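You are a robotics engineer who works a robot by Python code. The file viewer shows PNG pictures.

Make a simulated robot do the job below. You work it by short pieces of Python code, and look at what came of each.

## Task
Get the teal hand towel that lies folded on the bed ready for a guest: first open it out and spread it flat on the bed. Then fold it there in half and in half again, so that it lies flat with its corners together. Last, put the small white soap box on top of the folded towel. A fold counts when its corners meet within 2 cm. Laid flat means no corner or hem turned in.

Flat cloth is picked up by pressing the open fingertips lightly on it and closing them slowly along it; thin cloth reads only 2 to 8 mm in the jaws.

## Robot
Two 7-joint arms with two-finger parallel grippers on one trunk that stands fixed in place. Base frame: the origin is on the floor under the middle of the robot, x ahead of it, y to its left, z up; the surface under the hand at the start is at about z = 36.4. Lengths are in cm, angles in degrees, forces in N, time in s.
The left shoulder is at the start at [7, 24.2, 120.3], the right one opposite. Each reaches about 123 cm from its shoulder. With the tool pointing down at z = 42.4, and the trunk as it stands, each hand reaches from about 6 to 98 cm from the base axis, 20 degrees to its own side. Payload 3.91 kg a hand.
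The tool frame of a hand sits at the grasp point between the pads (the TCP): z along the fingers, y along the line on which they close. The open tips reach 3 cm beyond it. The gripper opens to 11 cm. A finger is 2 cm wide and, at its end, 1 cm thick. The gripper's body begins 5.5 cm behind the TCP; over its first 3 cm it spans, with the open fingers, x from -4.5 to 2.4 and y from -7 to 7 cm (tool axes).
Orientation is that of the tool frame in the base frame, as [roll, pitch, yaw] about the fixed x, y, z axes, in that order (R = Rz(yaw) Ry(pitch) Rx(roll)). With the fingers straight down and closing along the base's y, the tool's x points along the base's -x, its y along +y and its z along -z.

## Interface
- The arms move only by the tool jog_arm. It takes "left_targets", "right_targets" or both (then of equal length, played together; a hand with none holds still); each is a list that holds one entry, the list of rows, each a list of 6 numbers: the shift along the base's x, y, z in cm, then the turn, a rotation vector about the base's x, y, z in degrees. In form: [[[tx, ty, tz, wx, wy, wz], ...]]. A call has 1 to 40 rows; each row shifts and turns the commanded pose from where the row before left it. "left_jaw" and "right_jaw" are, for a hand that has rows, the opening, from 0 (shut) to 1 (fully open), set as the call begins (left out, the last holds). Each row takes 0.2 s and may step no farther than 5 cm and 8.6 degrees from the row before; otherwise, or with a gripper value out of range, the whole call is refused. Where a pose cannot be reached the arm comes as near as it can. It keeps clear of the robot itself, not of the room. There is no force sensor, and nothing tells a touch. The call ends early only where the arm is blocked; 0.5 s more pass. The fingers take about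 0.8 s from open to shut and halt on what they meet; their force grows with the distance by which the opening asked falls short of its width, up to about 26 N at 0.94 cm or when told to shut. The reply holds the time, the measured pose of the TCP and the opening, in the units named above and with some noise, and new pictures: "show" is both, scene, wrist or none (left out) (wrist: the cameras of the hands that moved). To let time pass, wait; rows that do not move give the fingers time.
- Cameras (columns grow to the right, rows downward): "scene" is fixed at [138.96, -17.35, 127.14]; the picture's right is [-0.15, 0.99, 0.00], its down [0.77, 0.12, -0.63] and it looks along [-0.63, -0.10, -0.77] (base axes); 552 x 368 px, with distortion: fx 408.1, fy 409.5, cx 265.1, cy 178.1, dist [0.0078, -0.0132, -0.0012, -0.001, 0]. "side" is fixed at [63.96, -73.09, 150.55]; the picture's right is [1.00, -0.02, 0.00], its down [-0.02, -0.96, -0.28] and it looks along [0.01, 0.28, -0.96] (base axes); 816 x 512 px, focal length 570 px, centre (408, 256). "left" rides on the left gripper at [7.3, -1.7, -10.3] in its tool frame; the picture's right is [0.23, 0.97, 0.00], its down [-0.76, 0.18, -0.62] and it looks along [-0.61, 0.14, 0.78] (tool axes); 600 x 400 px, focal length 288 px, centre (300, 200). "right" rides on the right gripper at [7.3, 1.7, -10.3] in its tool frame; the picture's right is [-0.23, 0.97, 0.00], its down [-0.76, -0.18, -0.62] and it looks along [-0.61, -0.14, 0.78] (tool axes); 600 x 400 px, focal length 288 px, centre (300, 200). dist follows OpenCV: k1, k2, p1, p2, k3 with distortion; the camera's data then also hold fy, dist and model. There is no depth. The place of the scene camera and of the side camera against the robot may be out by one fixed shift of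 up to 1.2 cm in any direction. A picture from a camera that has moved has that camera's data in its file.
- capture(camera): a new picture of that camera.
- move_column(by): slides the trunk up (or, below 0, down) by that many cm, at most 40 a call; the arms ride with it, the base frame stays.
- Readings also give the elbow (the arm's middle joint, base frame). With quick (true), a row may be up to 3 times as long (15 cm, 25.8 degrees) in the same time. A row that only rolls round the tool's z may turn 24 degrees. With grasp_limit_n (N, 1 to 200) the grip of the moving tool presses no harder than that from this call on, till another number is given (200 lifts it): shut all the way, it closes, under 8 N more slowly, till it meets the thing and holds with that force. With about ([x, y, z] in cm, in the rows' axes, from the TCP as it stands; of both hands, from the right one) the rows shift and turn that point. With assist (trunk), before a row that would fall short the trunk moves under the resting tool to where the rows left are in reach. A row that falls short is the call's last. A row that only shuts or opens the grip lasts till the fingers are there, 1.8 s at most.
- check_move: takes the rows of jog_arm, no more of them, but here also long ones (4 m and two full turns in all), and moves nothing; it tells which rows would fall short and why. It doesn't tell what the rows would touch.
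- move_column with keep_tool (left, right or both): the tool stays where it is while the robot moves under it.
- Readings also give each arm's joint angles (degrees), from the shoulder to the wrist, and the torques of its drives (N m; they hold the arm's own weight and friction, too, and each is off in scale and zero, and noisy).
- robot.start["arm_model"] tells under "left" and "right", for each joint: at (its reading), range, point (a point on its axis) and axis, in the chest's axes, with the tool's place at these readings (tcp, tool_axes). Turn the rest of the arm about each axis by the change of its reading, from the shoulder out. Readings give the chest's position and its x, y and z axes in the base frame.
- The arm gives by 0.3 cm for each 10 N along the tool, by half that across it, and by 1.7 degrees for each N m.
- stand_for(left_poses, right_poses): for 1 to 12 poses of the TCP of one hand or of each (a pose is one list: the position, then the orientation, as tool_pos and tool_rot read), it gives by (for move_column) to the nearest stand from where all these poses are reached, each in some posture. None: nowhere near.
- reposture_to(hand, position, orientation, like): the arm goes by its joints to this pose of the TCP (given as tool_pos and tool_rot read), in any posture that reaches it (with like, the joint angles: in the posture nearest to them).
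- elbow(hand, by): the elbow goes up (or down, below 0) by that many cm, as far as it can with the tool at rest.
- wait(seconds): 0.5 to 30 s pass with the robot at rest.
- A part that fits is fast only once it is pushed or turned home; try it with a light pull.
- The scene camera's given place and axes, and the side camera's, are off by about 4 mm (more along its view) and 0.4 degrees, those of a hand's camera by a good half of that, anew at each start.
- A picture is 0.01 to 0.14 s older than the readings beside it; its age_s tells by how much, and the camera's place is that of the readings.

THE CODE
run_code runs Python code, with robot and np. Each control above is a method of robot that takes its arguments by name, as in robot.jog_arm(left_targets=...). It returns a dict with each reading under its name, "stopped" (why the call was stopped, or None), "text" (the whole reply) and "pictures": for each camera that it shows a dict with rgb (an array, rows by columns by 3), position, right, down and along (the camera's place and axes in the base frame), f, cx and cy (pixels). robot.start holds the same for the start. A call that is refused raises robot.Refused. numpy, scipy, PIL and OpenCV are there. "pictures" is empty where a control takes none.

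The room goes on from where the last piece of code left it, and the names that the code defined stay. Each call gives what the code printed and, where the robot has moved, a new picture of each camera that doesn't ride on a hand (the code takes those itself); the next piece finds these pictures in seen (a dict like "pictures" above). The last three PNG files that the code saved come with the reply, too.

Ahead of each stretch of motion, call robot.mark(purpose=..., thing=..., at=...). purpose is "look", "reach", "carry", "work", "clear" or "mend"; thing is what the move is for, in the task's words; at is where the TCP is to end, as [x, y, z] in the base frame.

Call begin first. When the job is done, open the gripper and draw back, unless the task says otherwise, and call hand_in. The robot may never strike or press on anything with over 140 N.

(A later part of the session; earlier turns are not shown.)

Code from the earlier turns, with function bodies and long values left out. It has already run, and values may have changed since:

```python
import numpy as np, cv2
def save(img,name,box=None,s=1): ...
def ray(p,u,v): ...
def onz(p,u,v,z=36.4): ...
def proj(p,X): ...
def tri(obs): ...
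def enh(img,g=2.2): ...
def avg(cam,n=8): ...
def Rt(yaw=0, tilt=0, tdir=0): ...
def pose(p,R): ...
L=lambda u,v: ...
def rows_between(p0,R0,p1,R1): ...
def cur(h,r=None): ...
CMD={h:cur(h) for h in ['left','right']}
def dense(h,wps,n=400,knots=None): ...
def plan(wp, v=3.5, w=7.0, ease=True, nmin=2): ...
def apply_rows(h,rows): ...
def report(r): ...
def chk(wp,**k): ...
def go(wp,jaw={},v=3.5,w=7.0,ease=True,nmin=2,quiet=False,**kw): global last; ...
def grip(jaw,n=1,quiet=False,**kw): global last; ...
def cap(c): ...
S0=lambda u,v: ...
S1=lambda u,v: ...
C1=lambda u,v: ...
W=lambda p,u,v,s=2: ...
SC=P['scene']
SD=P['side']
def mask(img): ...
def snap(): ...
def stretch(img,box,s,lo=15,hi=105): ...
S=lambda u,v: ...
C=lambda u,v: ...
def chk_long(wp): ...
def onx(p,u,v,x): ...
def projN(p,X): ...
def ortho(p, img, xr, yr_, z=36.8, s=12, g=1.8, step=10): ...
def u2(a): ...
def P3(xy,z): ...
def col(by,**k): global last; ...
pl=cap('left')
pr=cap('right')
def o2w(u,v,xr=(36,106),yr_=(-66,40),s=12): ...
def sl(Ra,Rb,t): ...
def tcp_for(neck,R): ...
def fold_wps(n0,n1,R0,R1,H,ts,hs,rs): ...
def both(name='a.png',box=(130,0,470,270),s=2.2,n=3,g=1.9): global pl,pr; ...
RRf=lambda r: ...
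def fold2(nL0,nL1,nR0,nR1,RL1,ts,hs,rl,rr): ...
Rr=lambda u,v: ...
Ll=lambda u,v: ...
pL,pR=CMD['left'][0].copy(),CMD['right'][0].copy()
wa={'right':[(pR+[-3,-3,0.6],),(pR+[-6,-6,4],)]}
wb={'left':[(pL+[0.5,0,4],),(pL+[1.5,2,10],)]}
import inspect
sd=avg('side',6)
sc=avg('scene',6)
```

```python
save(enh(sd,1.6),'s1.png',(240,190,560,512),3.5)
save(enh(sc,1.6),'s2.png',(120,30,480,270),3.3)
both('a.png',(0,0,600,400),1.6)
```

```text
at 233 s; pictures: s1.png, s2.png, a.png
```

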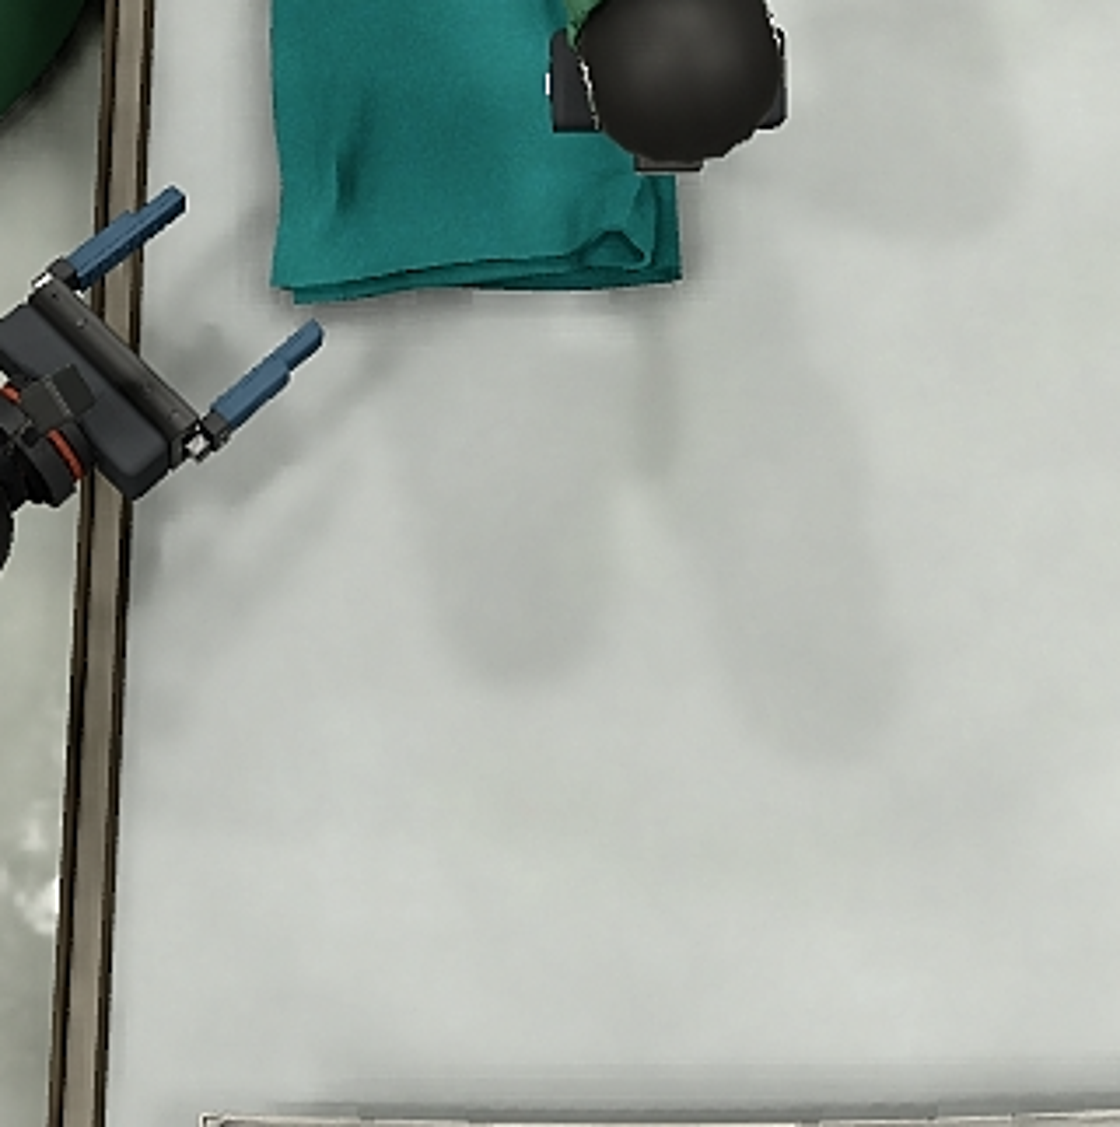

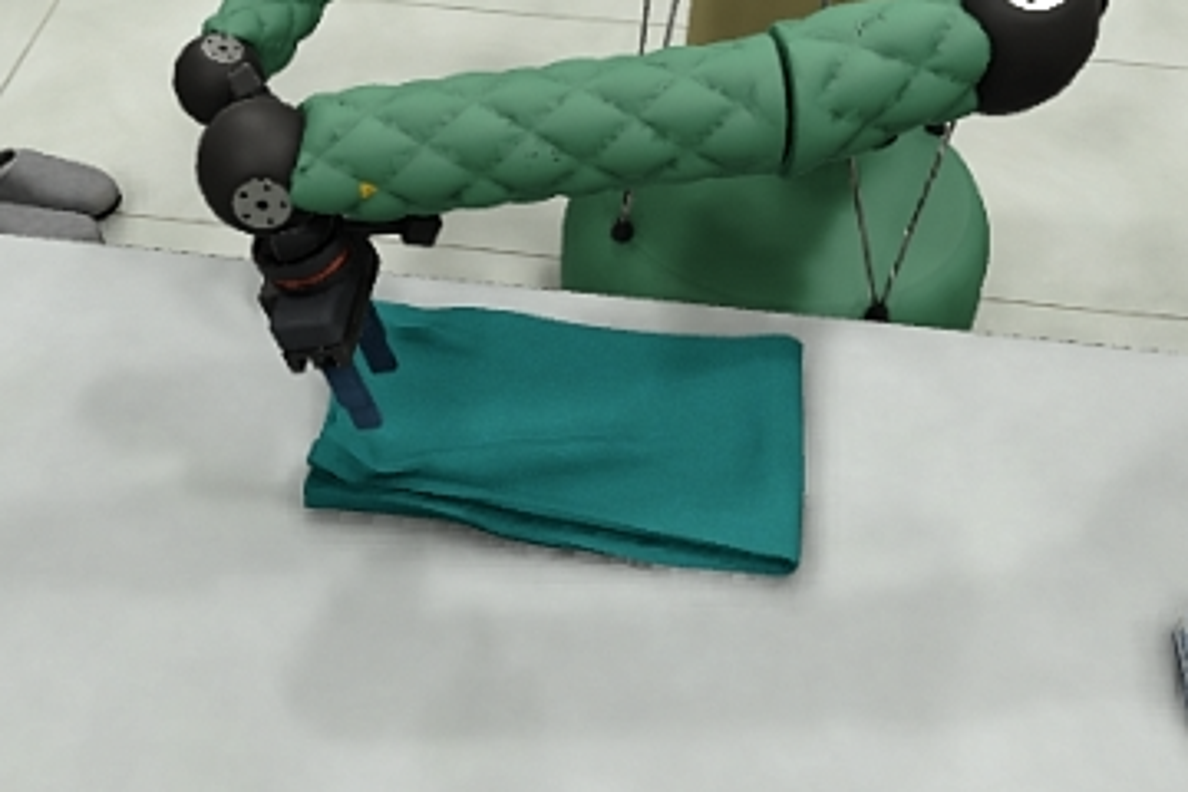

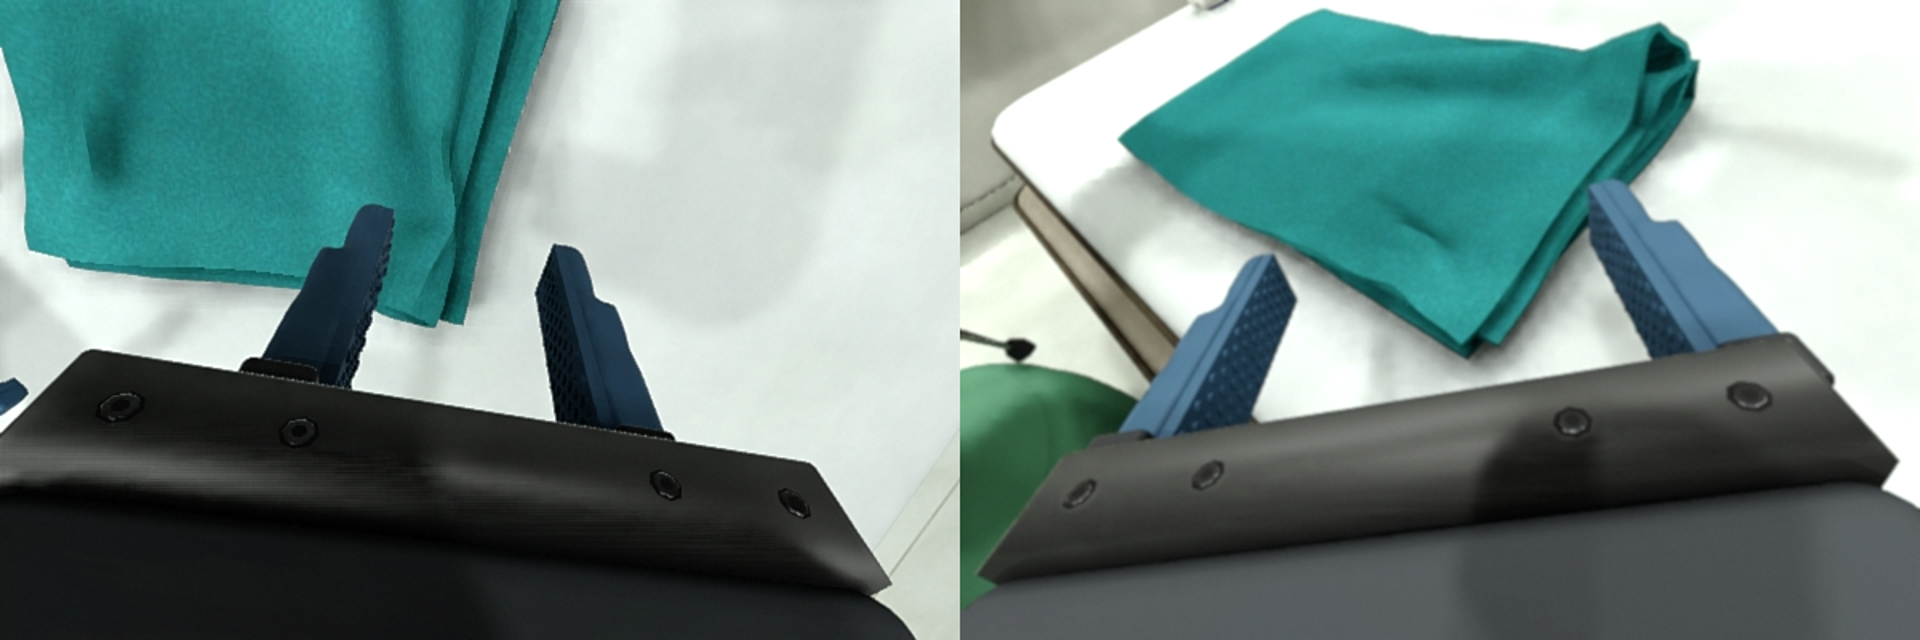

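```python
def S(u,v): return (SD,305+u/11,235+v/11)
def Rr(u,v): return (pr,240+u/6,v/6)
def L(u,v): return (pl,u/5,60+v/5)
print('D',tri([S(137,403),Rr(440,1290),L(92,478)]))
print('C',tri([S(210,461),Rr(578,1298),L(217,533)]))
print('A',tri([S(170,412),Rr(465,1343)]))
print('upper',tri([S(1330,325),L(1362,720)]))
print('lower',tri([S(1425,380),L(1448,712),Rr(1332,228)]))
save(enh(sd,1.9),'s1.png',(385,235,445,285),18)
save(enh(pr['rgb'],2.2),'s2.png',(385,0,485,100),10)
save(enh(sc,2.0),'s3.png',(205,140,285,200),14)
```

```text
D (array([ 45.98, -43.23,  38.85]), [0.21, 0.12, 0.11])
C (array([ 47.2 , -44.17,  37.94]), [0.22, 0.14, 0.12])
A (array([ 46.38, -42.71,  36.42]), [0.09, 0.09])
upper (array([ 67.99, -42.72,  40.78]), [0.13, 0.13])
lower (array([ 69.67, -42.92,  39.13]), [0.47, 0.15, 0.43])
at 233 s; pictures: s1.png, s2.png, s3.png
```

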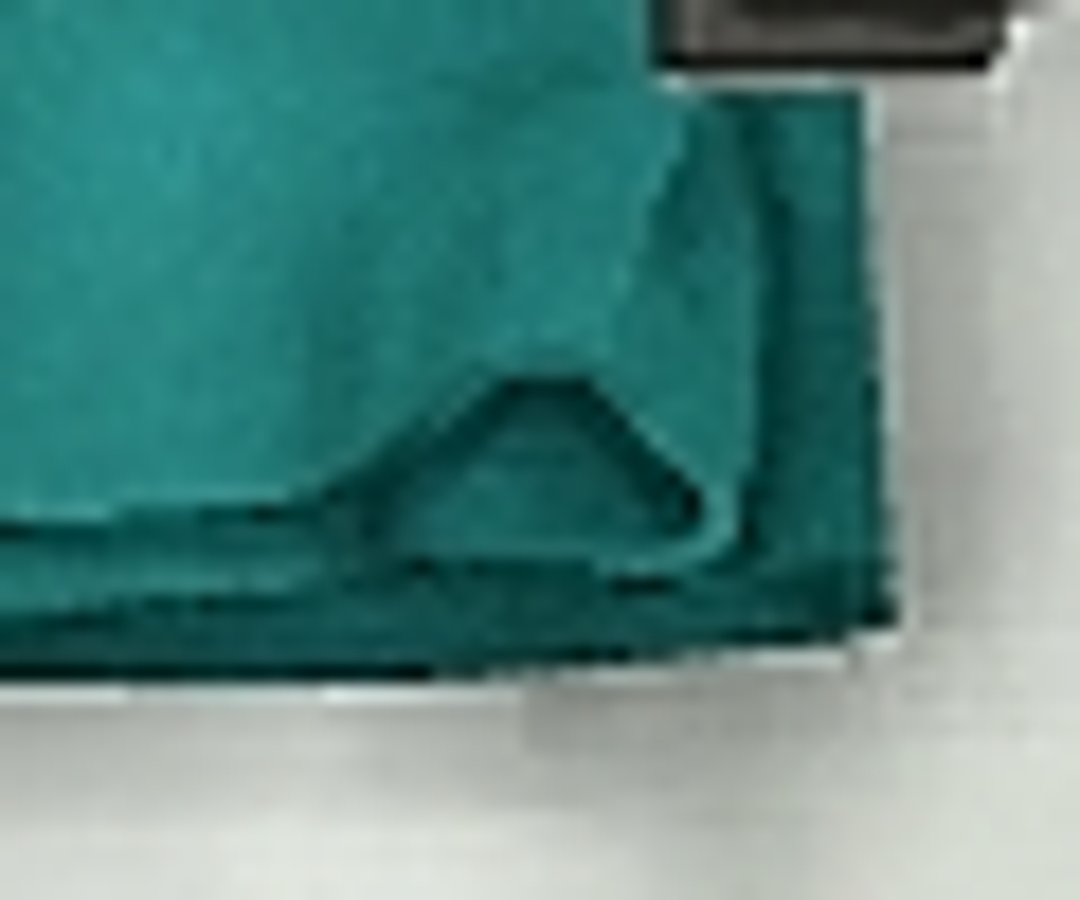

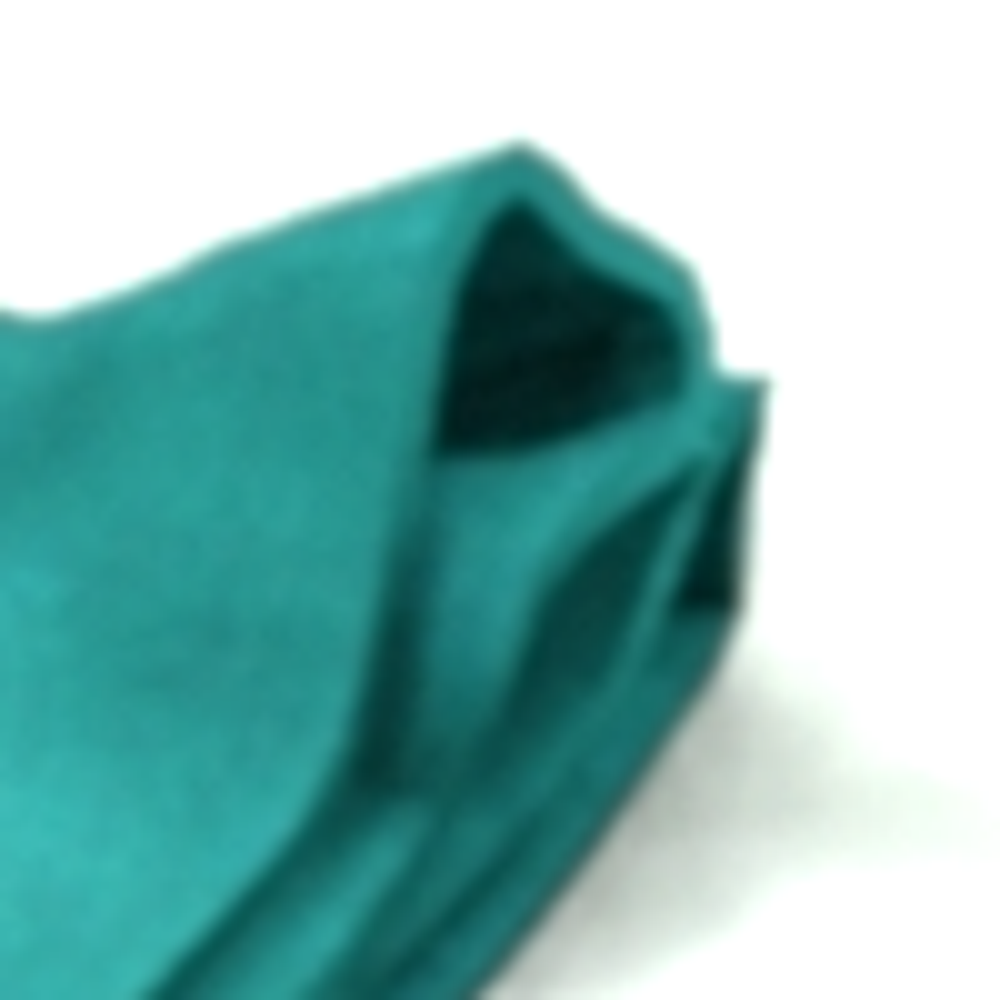

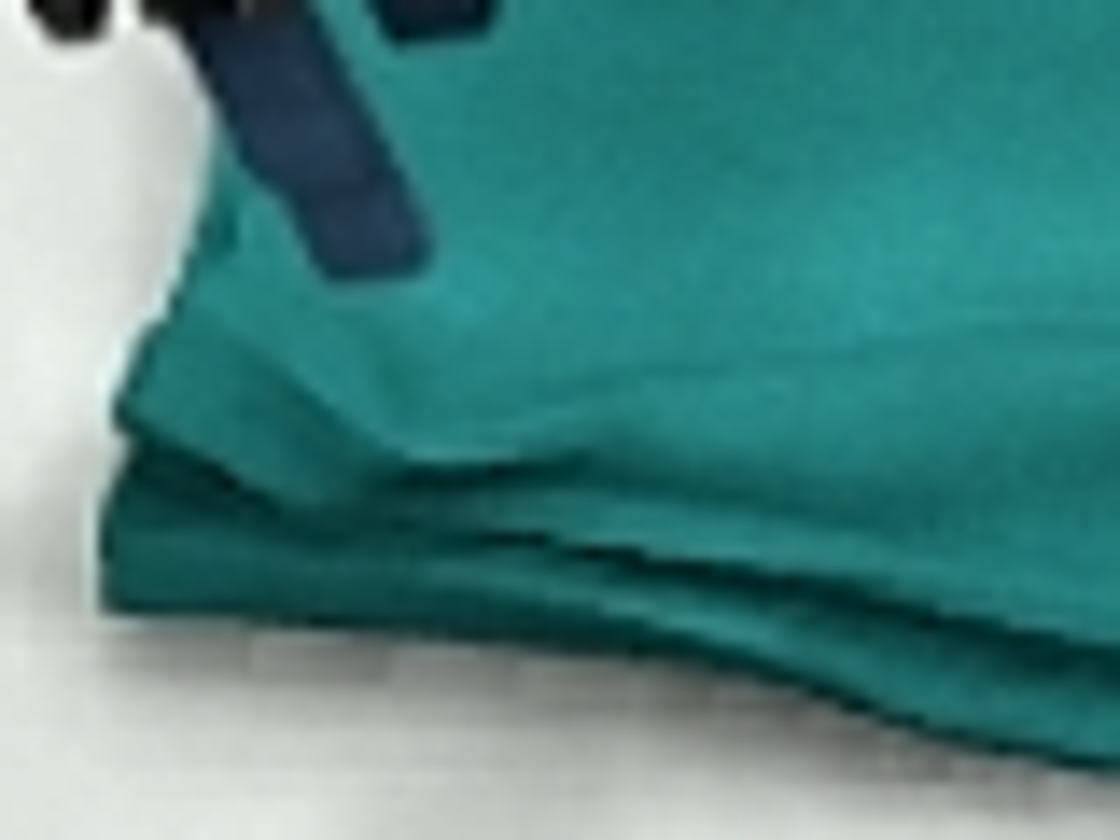

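```python
def S2(u,v): return (SD,385+u/18-.5,235+v/18-.5)
def R2(u,v): return (pr,385+u/10-.5,v/10-.5)
def C2(u,v): return (SC,205+u/14-.5,140+v/14-.5)
print('top',tri([S2(545,355),R2(522,150)]))
print('top3',tri([S2(545,355),R2(522,150),C2(192,305)]))
print('upfold hi',tri([S2(735,495),R2(690,275),C2(150,335)]))
print('upfold lo',tri([S2(725,555),R2(710,400),C2(115,410)]))
print('lowfold hi',tri([S2(885,560),R2(765,385),C2(105,530)]))
print('lowfold lo',tri([S2(890,620),R2(745,605),C2(103,605)]))
print('foot',tri([S2(300,500),R2(350,770)]))
save(enh(sc,2.0),'s3.png',(200,110,380,215),7)
save(enh(pr['rgb'],2.0),'s2.png',(80,0,480,240),3.6)
save(enh(pl['rgb'],2.0),'s1.png',(0,0,380,220),3.6)
```

```text
top (array([ 65.93, -41.22,  42.84]), [0.08, 0.08])
top3 (array([ 66.24, -41.27,  42.56]), [0.39, 0.16, 0.47])
upfold hi (array([ 67.45, -42.39,  41.62]), [0.55, 0.36, 0.49])
upfold lo (array([ 67.76, -42.82,  40.2 ]), [0.18, 0.25, 0.28])
lowfold hi (array([ 69.78, -42.6 ,  39.17]), [0.08, 0.23, 0.31])
lowfold lo (array([ 69.93, -42.78,  36.93]), [0.15, 0.22, 0.36])
foot (array([ 63.18, -41.63,  38.77]), [0.04, 0.04])
at 233 s; pictures: s3.png, s2.png, s1.png
```

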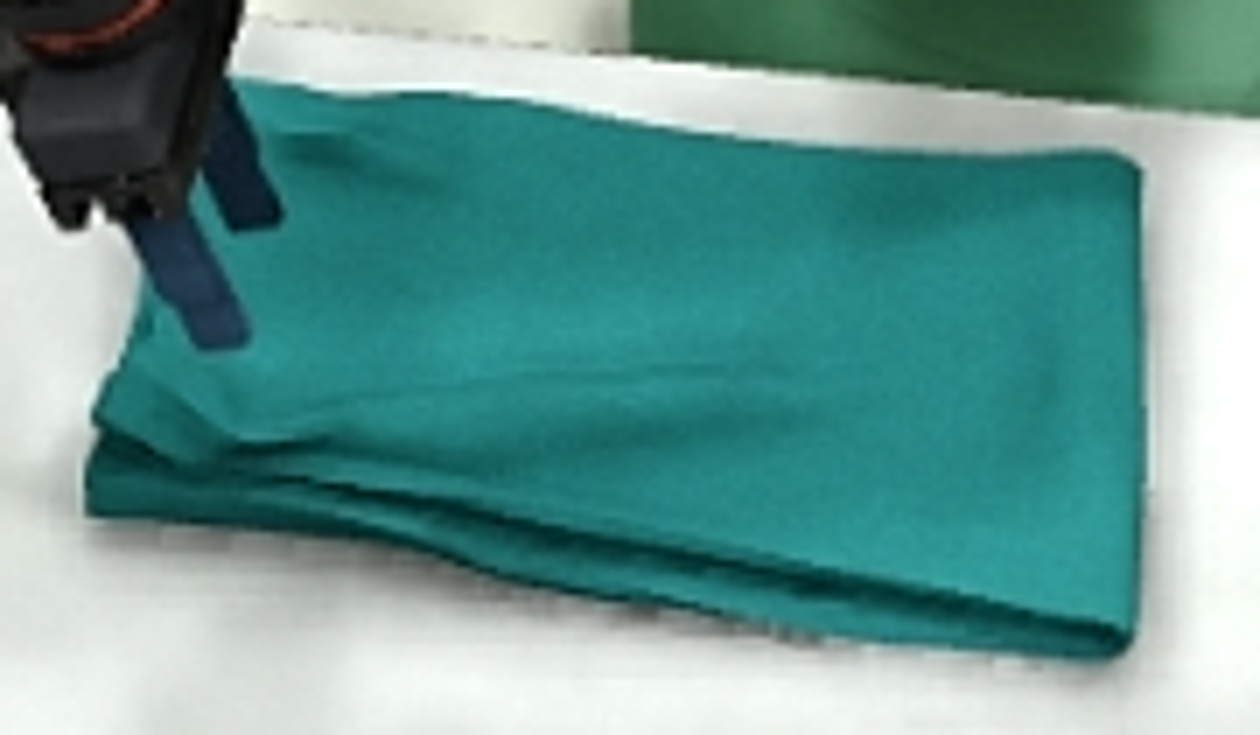

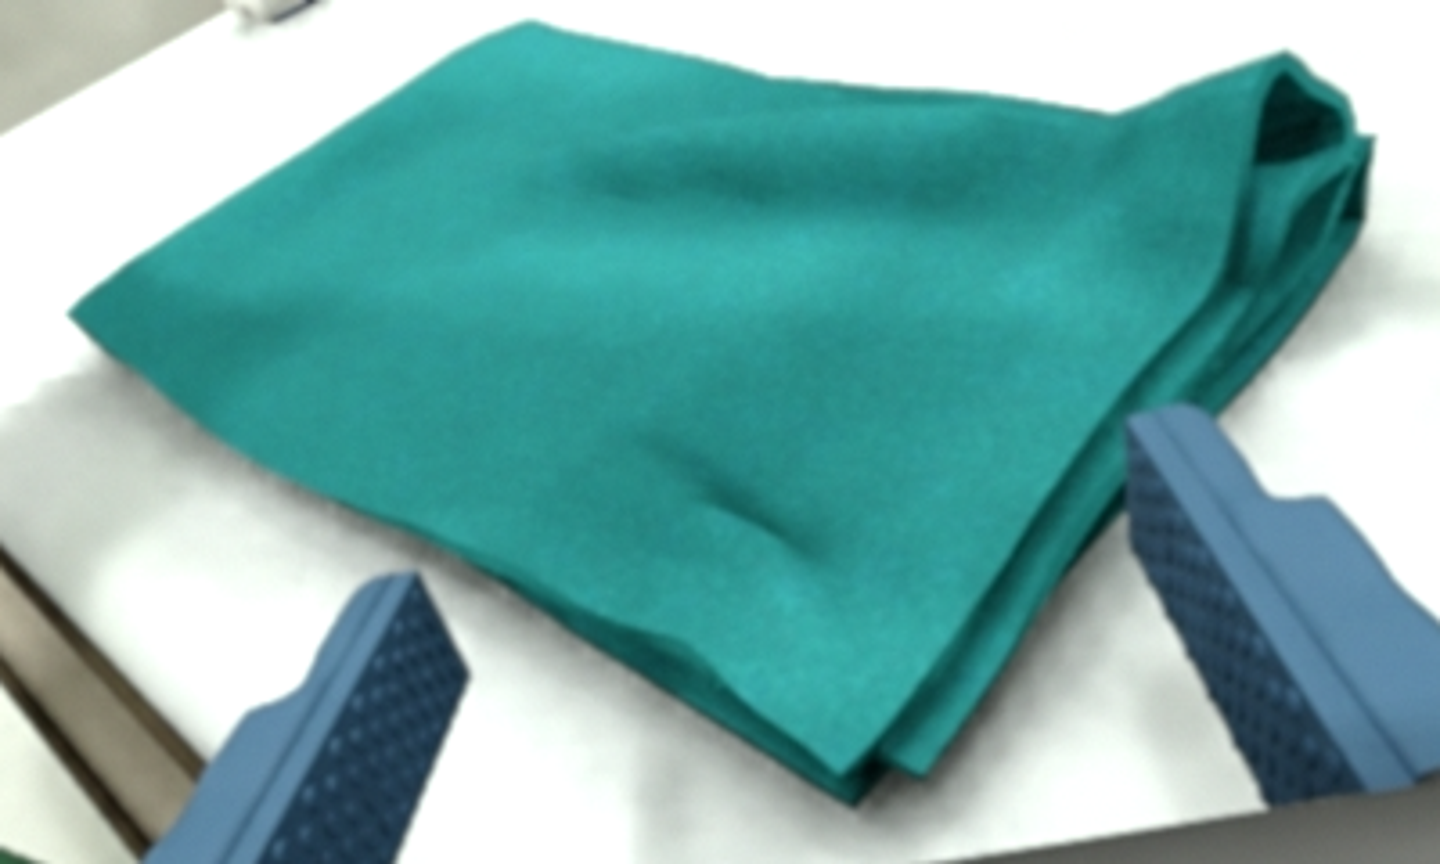

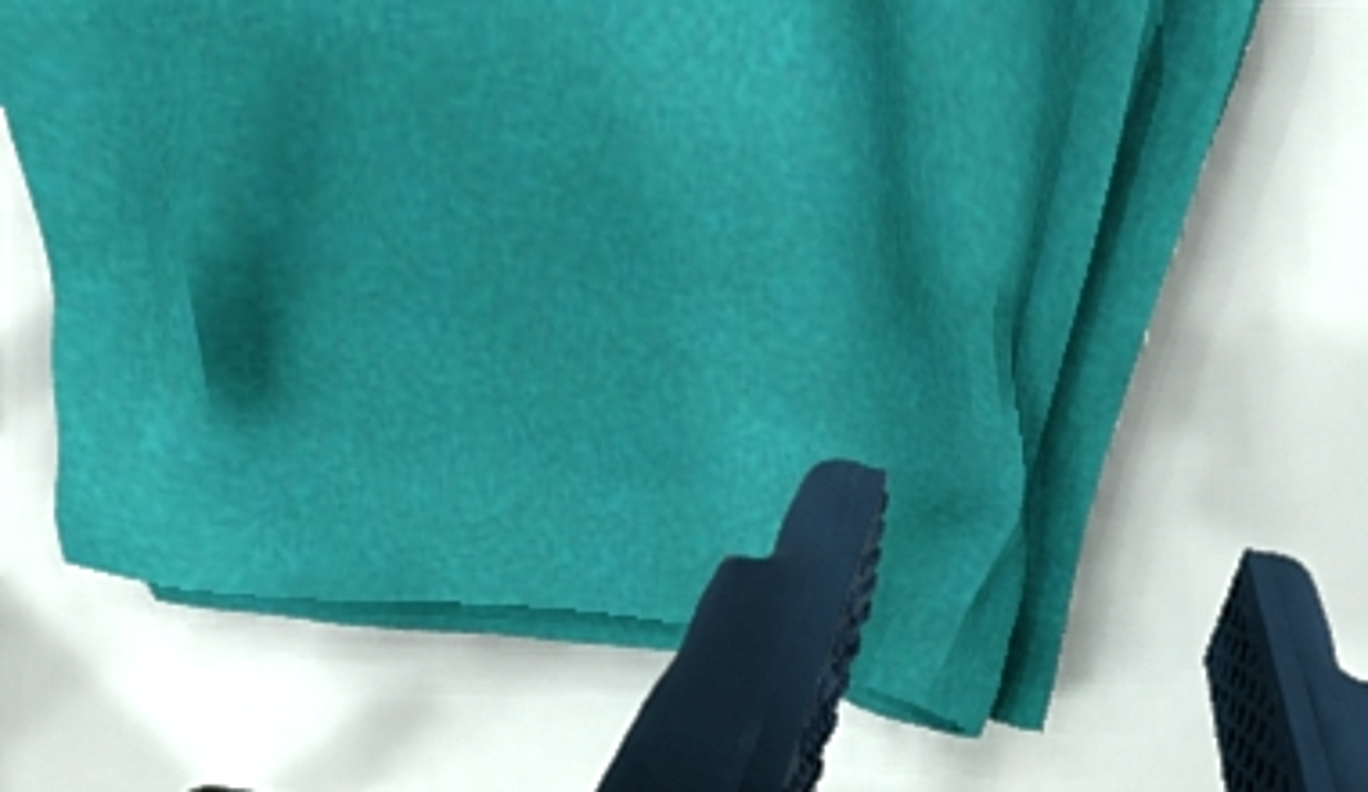

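```python
Rv=Rt(-90,0,0)
wp={'left':[((65.4,-40.6,47.0),Rv)]}
wp2={'left':[((65.6,-40.7,45.9),),((66.6,-40.9,44.7),),((67.3,-41.1,43.4),),((67.7,-41.2,42.8),)]}
if chk({'left':wp['left']+wp2['left']}):
    robot.mark(purpose='reach',thing='teal hand towel',at=[65.4,-40.6,47.0])
    go(wp,jaw={'left':0},v=2.0,w=4,grasp_limit_n=200)
    pr=cap('right');pr['rgb']=avg('right',4)
    save(enh(pr['rgb'],2.0),'s2.png',(360,0,490,110),8)
    sc=avg('scene',4)
    save(enh(sc,2.0),'s3.png',(195,120,295,200),10)
```

```text
6 rows: every row is in reach
t 235.1 stopped None chest [0.47, -0.49, 98.28]
left [ 65.45 -40.37  46.6 ] err [ 0.05  0.23 -0.4 ] rot err 0.2 open 0.0 elbow [51.17, 7.74, 71.62] 
   q [58.5, -13.7, -86.3, 63.5, 57.5, -85.8, -12.8] tq [47.62, -18.14, 13.61, 9.53, 0.08, -0.12, -0.09]
right [ 43.86 -45.67  45.78] err [0.1  0.02 0.08] rot err 0.3 open 9.89 elbow [-17.9, -47.13, 55.85] 
   q [-34.3, 23.3, 24.7, 113.9, 106.5, -56.6, 96.8] tq [-7.59, 21.18, 11.91, 12.54, 1.23, 0.11, -0.2]
at 235 s; pictures: scene, side, s2.png, s3.png
```

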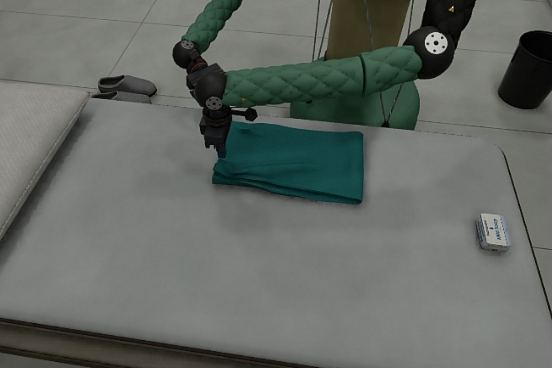

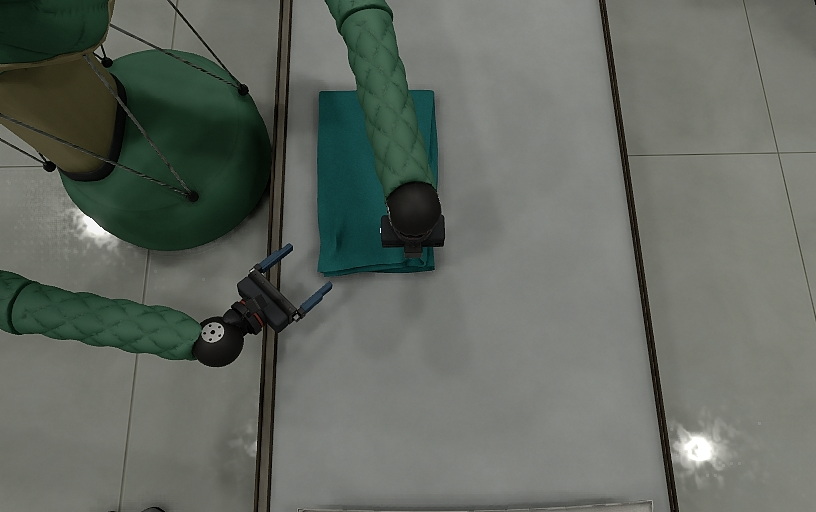

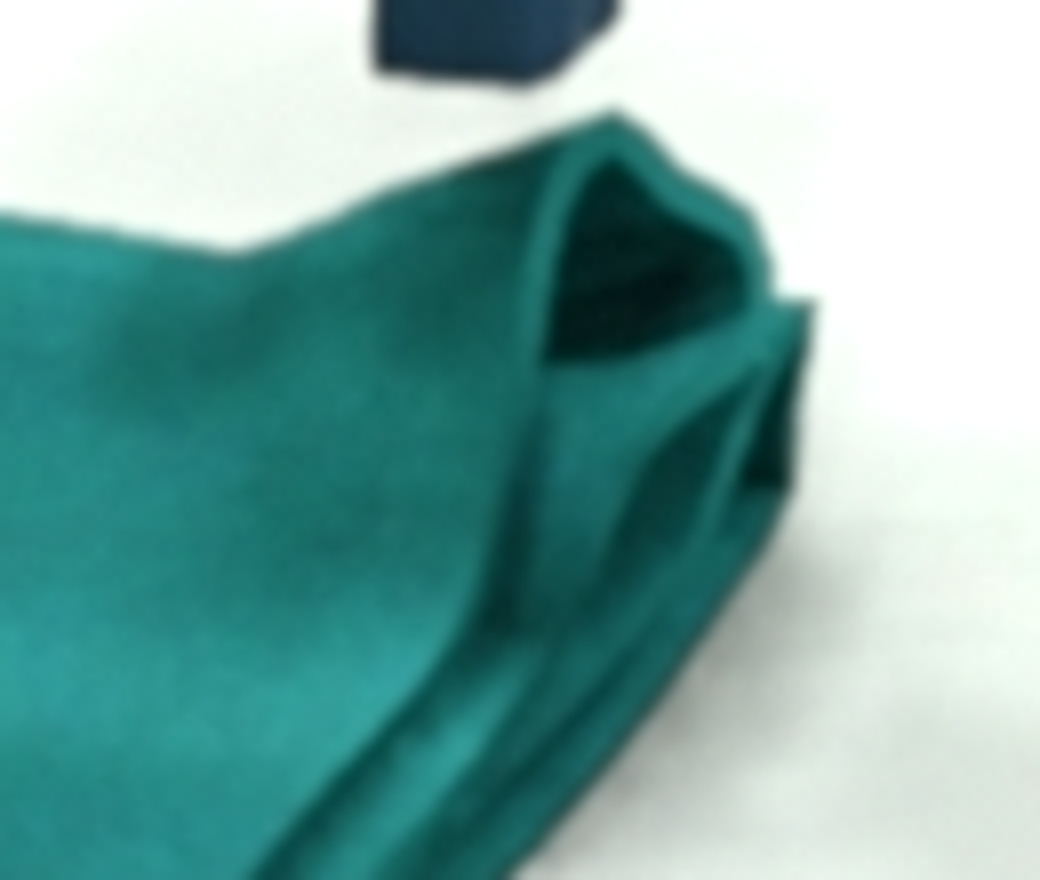

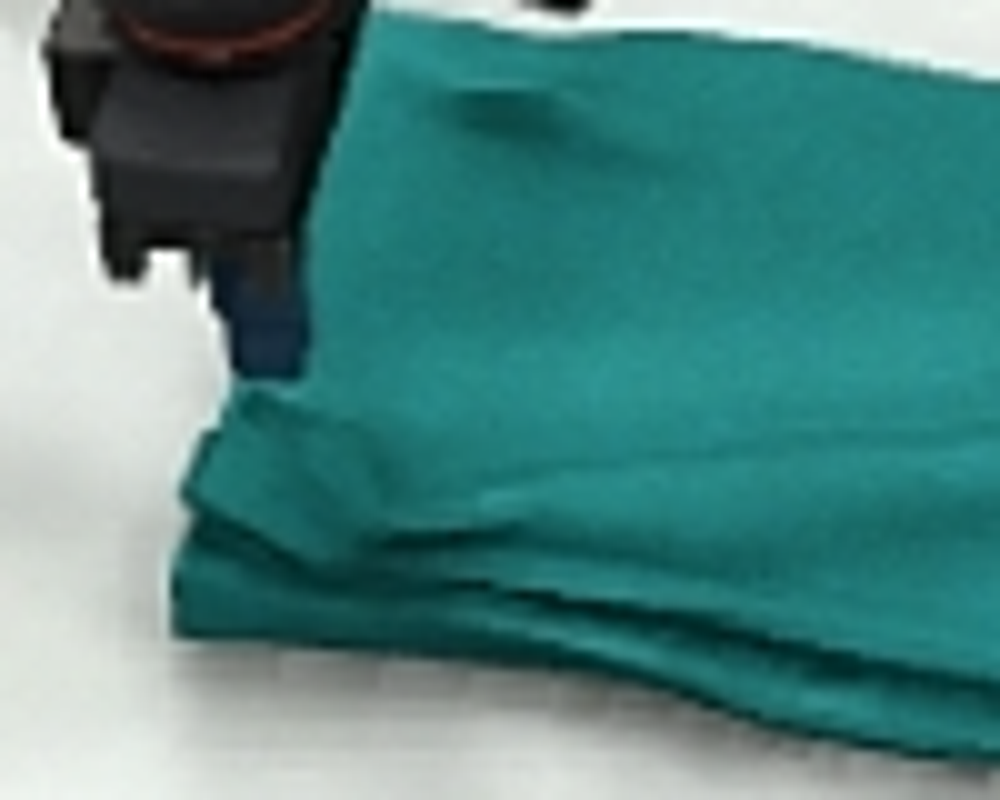

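```python
robot.mark(purpose='work',thing='teal hand towel',at=[67.7,-41.6,42.9])
go({'left':[((65.6,-41.1,46.1),),((66.6,-41.3,44.9),),((67.3,-41.5,43.6),),((67.7,-41.6,42.9),)]},v=0.6)
pr=cap('right');pr['rgb']=avg('right',4)
save(enh(pr['rgb'],2.0),'s2.png',(360,0,490,110),8)
sc=avg('scene',4)
save(enh(sc,2.0),'s3.png',(195,120,295,200),10)
sd=avg('side',4)
save(enh(sd,1.9),'s1.png',(305,225,455,290),9)
```

```text
t 237.5 stopped None chest [0.48, -0.5, 98.27]
left [ 67.69 -41.28  42.62] err [-0.01  0.32 -0.28] rot err 0.1 open 0.0 elbow [49.68, 5.0, 70.87] 
   q [57.1, -16.9, -86.7, 54.3, 56.7, -81.8, -17.5] tq [48.24, -19.25, 12.07, 10.25, -0.03, 0.01, -0.03]
right [ 43.86 -45.66  45.78] err [0.1  0.03 0.08] rot err 0.3 open 9.89 elbow [-17.9, -47.13, 55.85] 
   q [-34.3, 23.3, 24.7, 113.9, 106.5, -56.6, 96.8] tq [-8.52, 21.14, 12.41, 11.63, 1.19, 0.21, -0.22]
at 238 s; pictures: scene, side, s2.png, s3.png, s1.png
```

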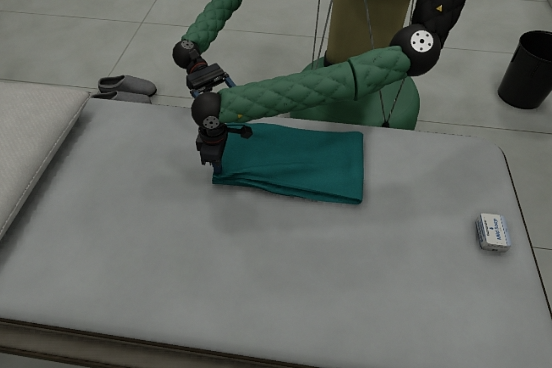

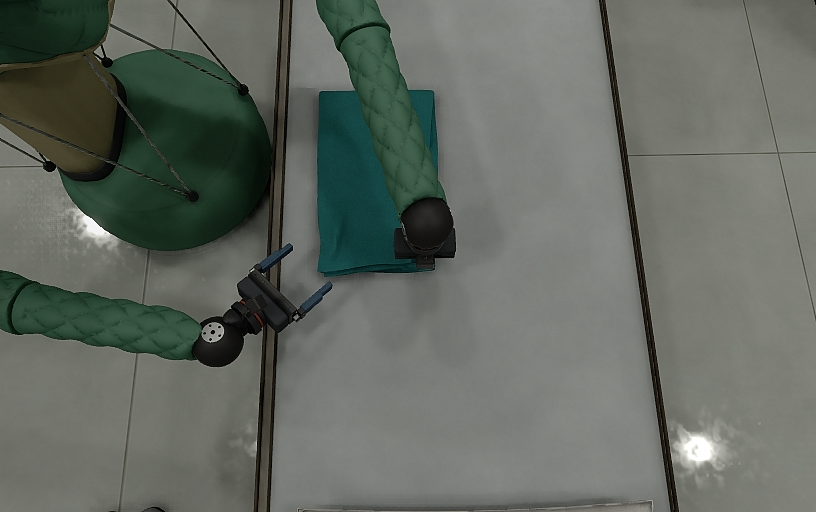

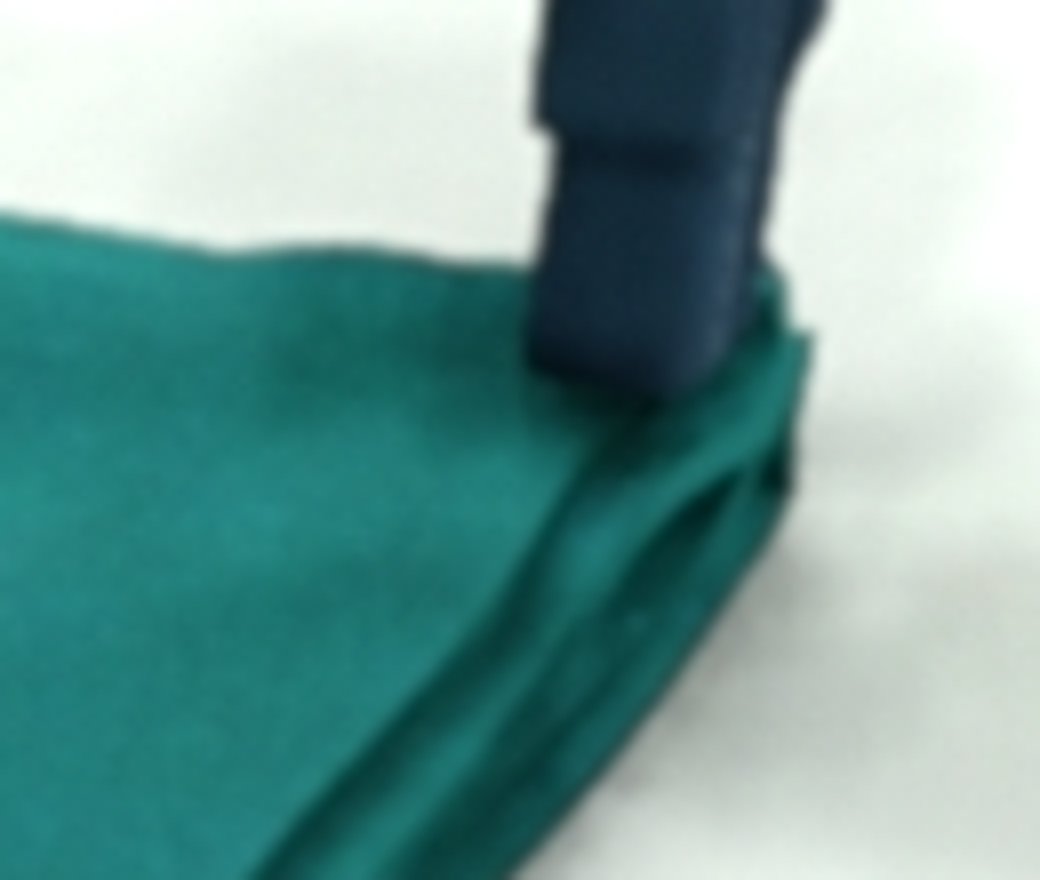

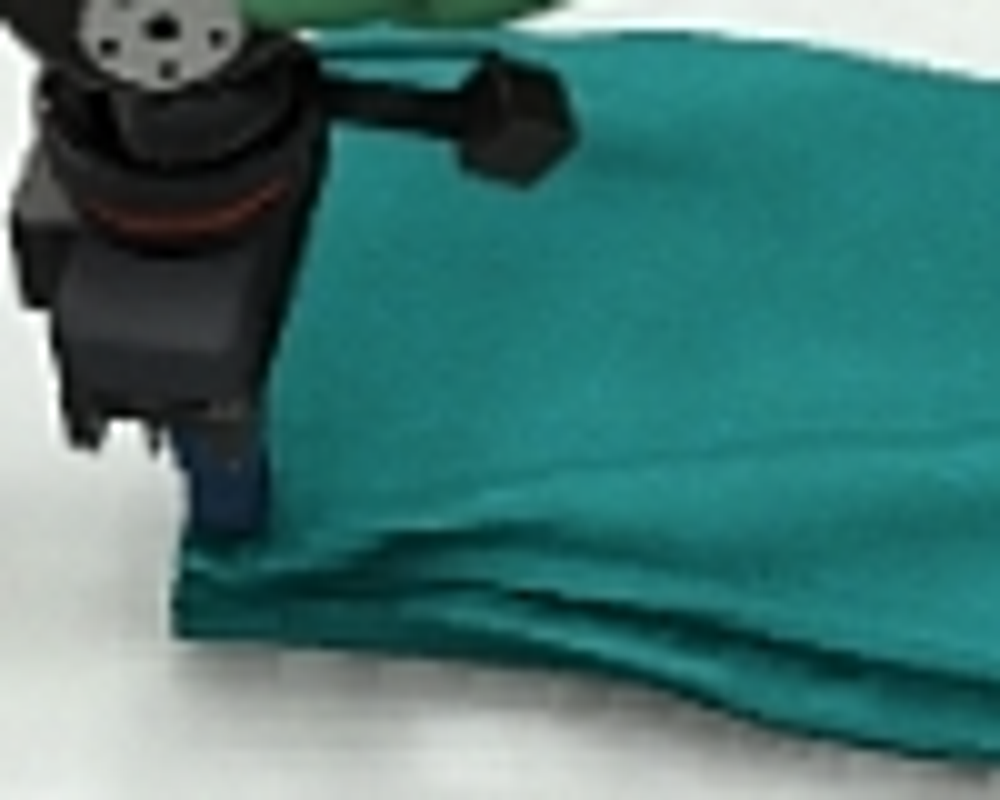

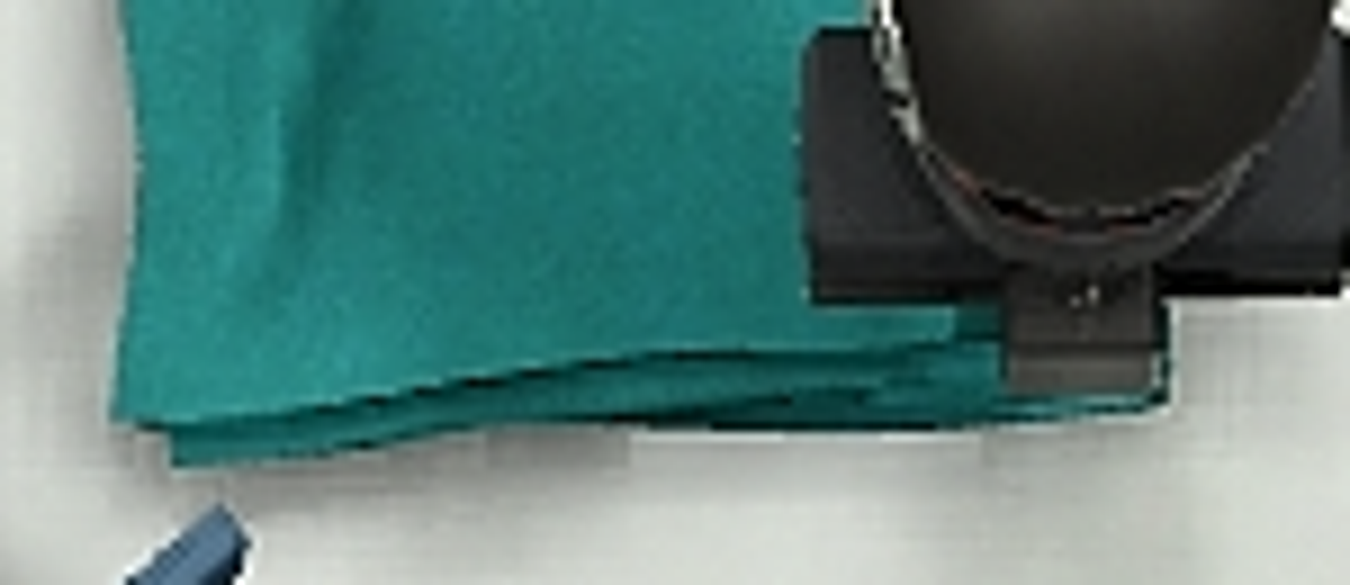

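```python
robot.mark(purpose='work',thing='teal hand towel',at=[68.3,-42.0,42.6])
go({'left':[((68.3,-42.0,42.6),)]},v=0.3)
pr=cap('right');pr['rgb']=avg('right',4)
a1=enh(pr['rgb'],2.0)[0:110,360:490]
robot.mark(purpose='clear',thing='teal hand towel',at=[68.3,-39.5,49])
go({'left':[((68.4,-42.0,44.5),),((68.4,-41.3,46.5),),((68.3,-39.0,49.0),Rt(-84,0,0))]},v=1.2)
pr=cap('right');pr['rgb']=avg('right',4)
save(np.hstack([a1,enh(pr['rgb'],2.0)[0:110,360:490]]),'s2.png',None,6)
sc=avg('scene',4)
save(enh(sc,2.0),'s3.png',(195,120,295,200),10)
sd=avg('side',4)
save(enh(sd,1.9),'s1.png',(305,225,455,290),9)
```

```text
t 238.7 stopped None chest [0.47, -0.5, 98.28]
left [ 68.39 -41.74  42.46] err [ 0.09  0.26 -0.14] rot err 0.1 open 0.0 elbow [49.5, 4.37, 71.16] 
   q [57.2, -17.8, -86.5, 52.2, 56.8, -81.3, -18.7] tq [47.25, -19.68, 12.01, 9.05, 0.01, 0.07, -0.07]
right [ 43.87 -45.66  45.79] err [0.11 0.03 0.09] rot err 0.3 open 9.89 elbow [-17.9, -47.13, 55.85] 
   q [-34.3, 23.3, 24.7, 113.9, 106.5, -56.6, 96.8] tq [-8.91, 20.4, 12.85, 12.7, 1.3, 0.12, -0.23]
t 241.0 stopped None chest [0.49, -0.47, 98.27]
left [ 68.26 -38.74  48.71] err [-0.04  0.26 -0.29] rot err 0.3 open 0.0 elbow [52.04, 8.96, 72.63] 
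   q [59.9, -12.6, -84.2, 63.4, 57.9, -87.1, -9.1] tq [48.97, -16.06, 14.03, 9.72, 0.02, -0.13, -0.13]
right [ 43.86 -45.66  45.78] err [0.1  0.03 0.08] rot err 0.3 open 9.89 elbow [-17.9, -47.13, 55.85] 
   q [-34.3, 23.3, 24.7, 113.9, 106.5, -56.6, 96.8] tq [-6.87, 20.77, 12.32, 13.4, 1.27, 0.21, -0.22]
at 241 s; pictures: scene, side, s2.png, s3.png, s1.png
```

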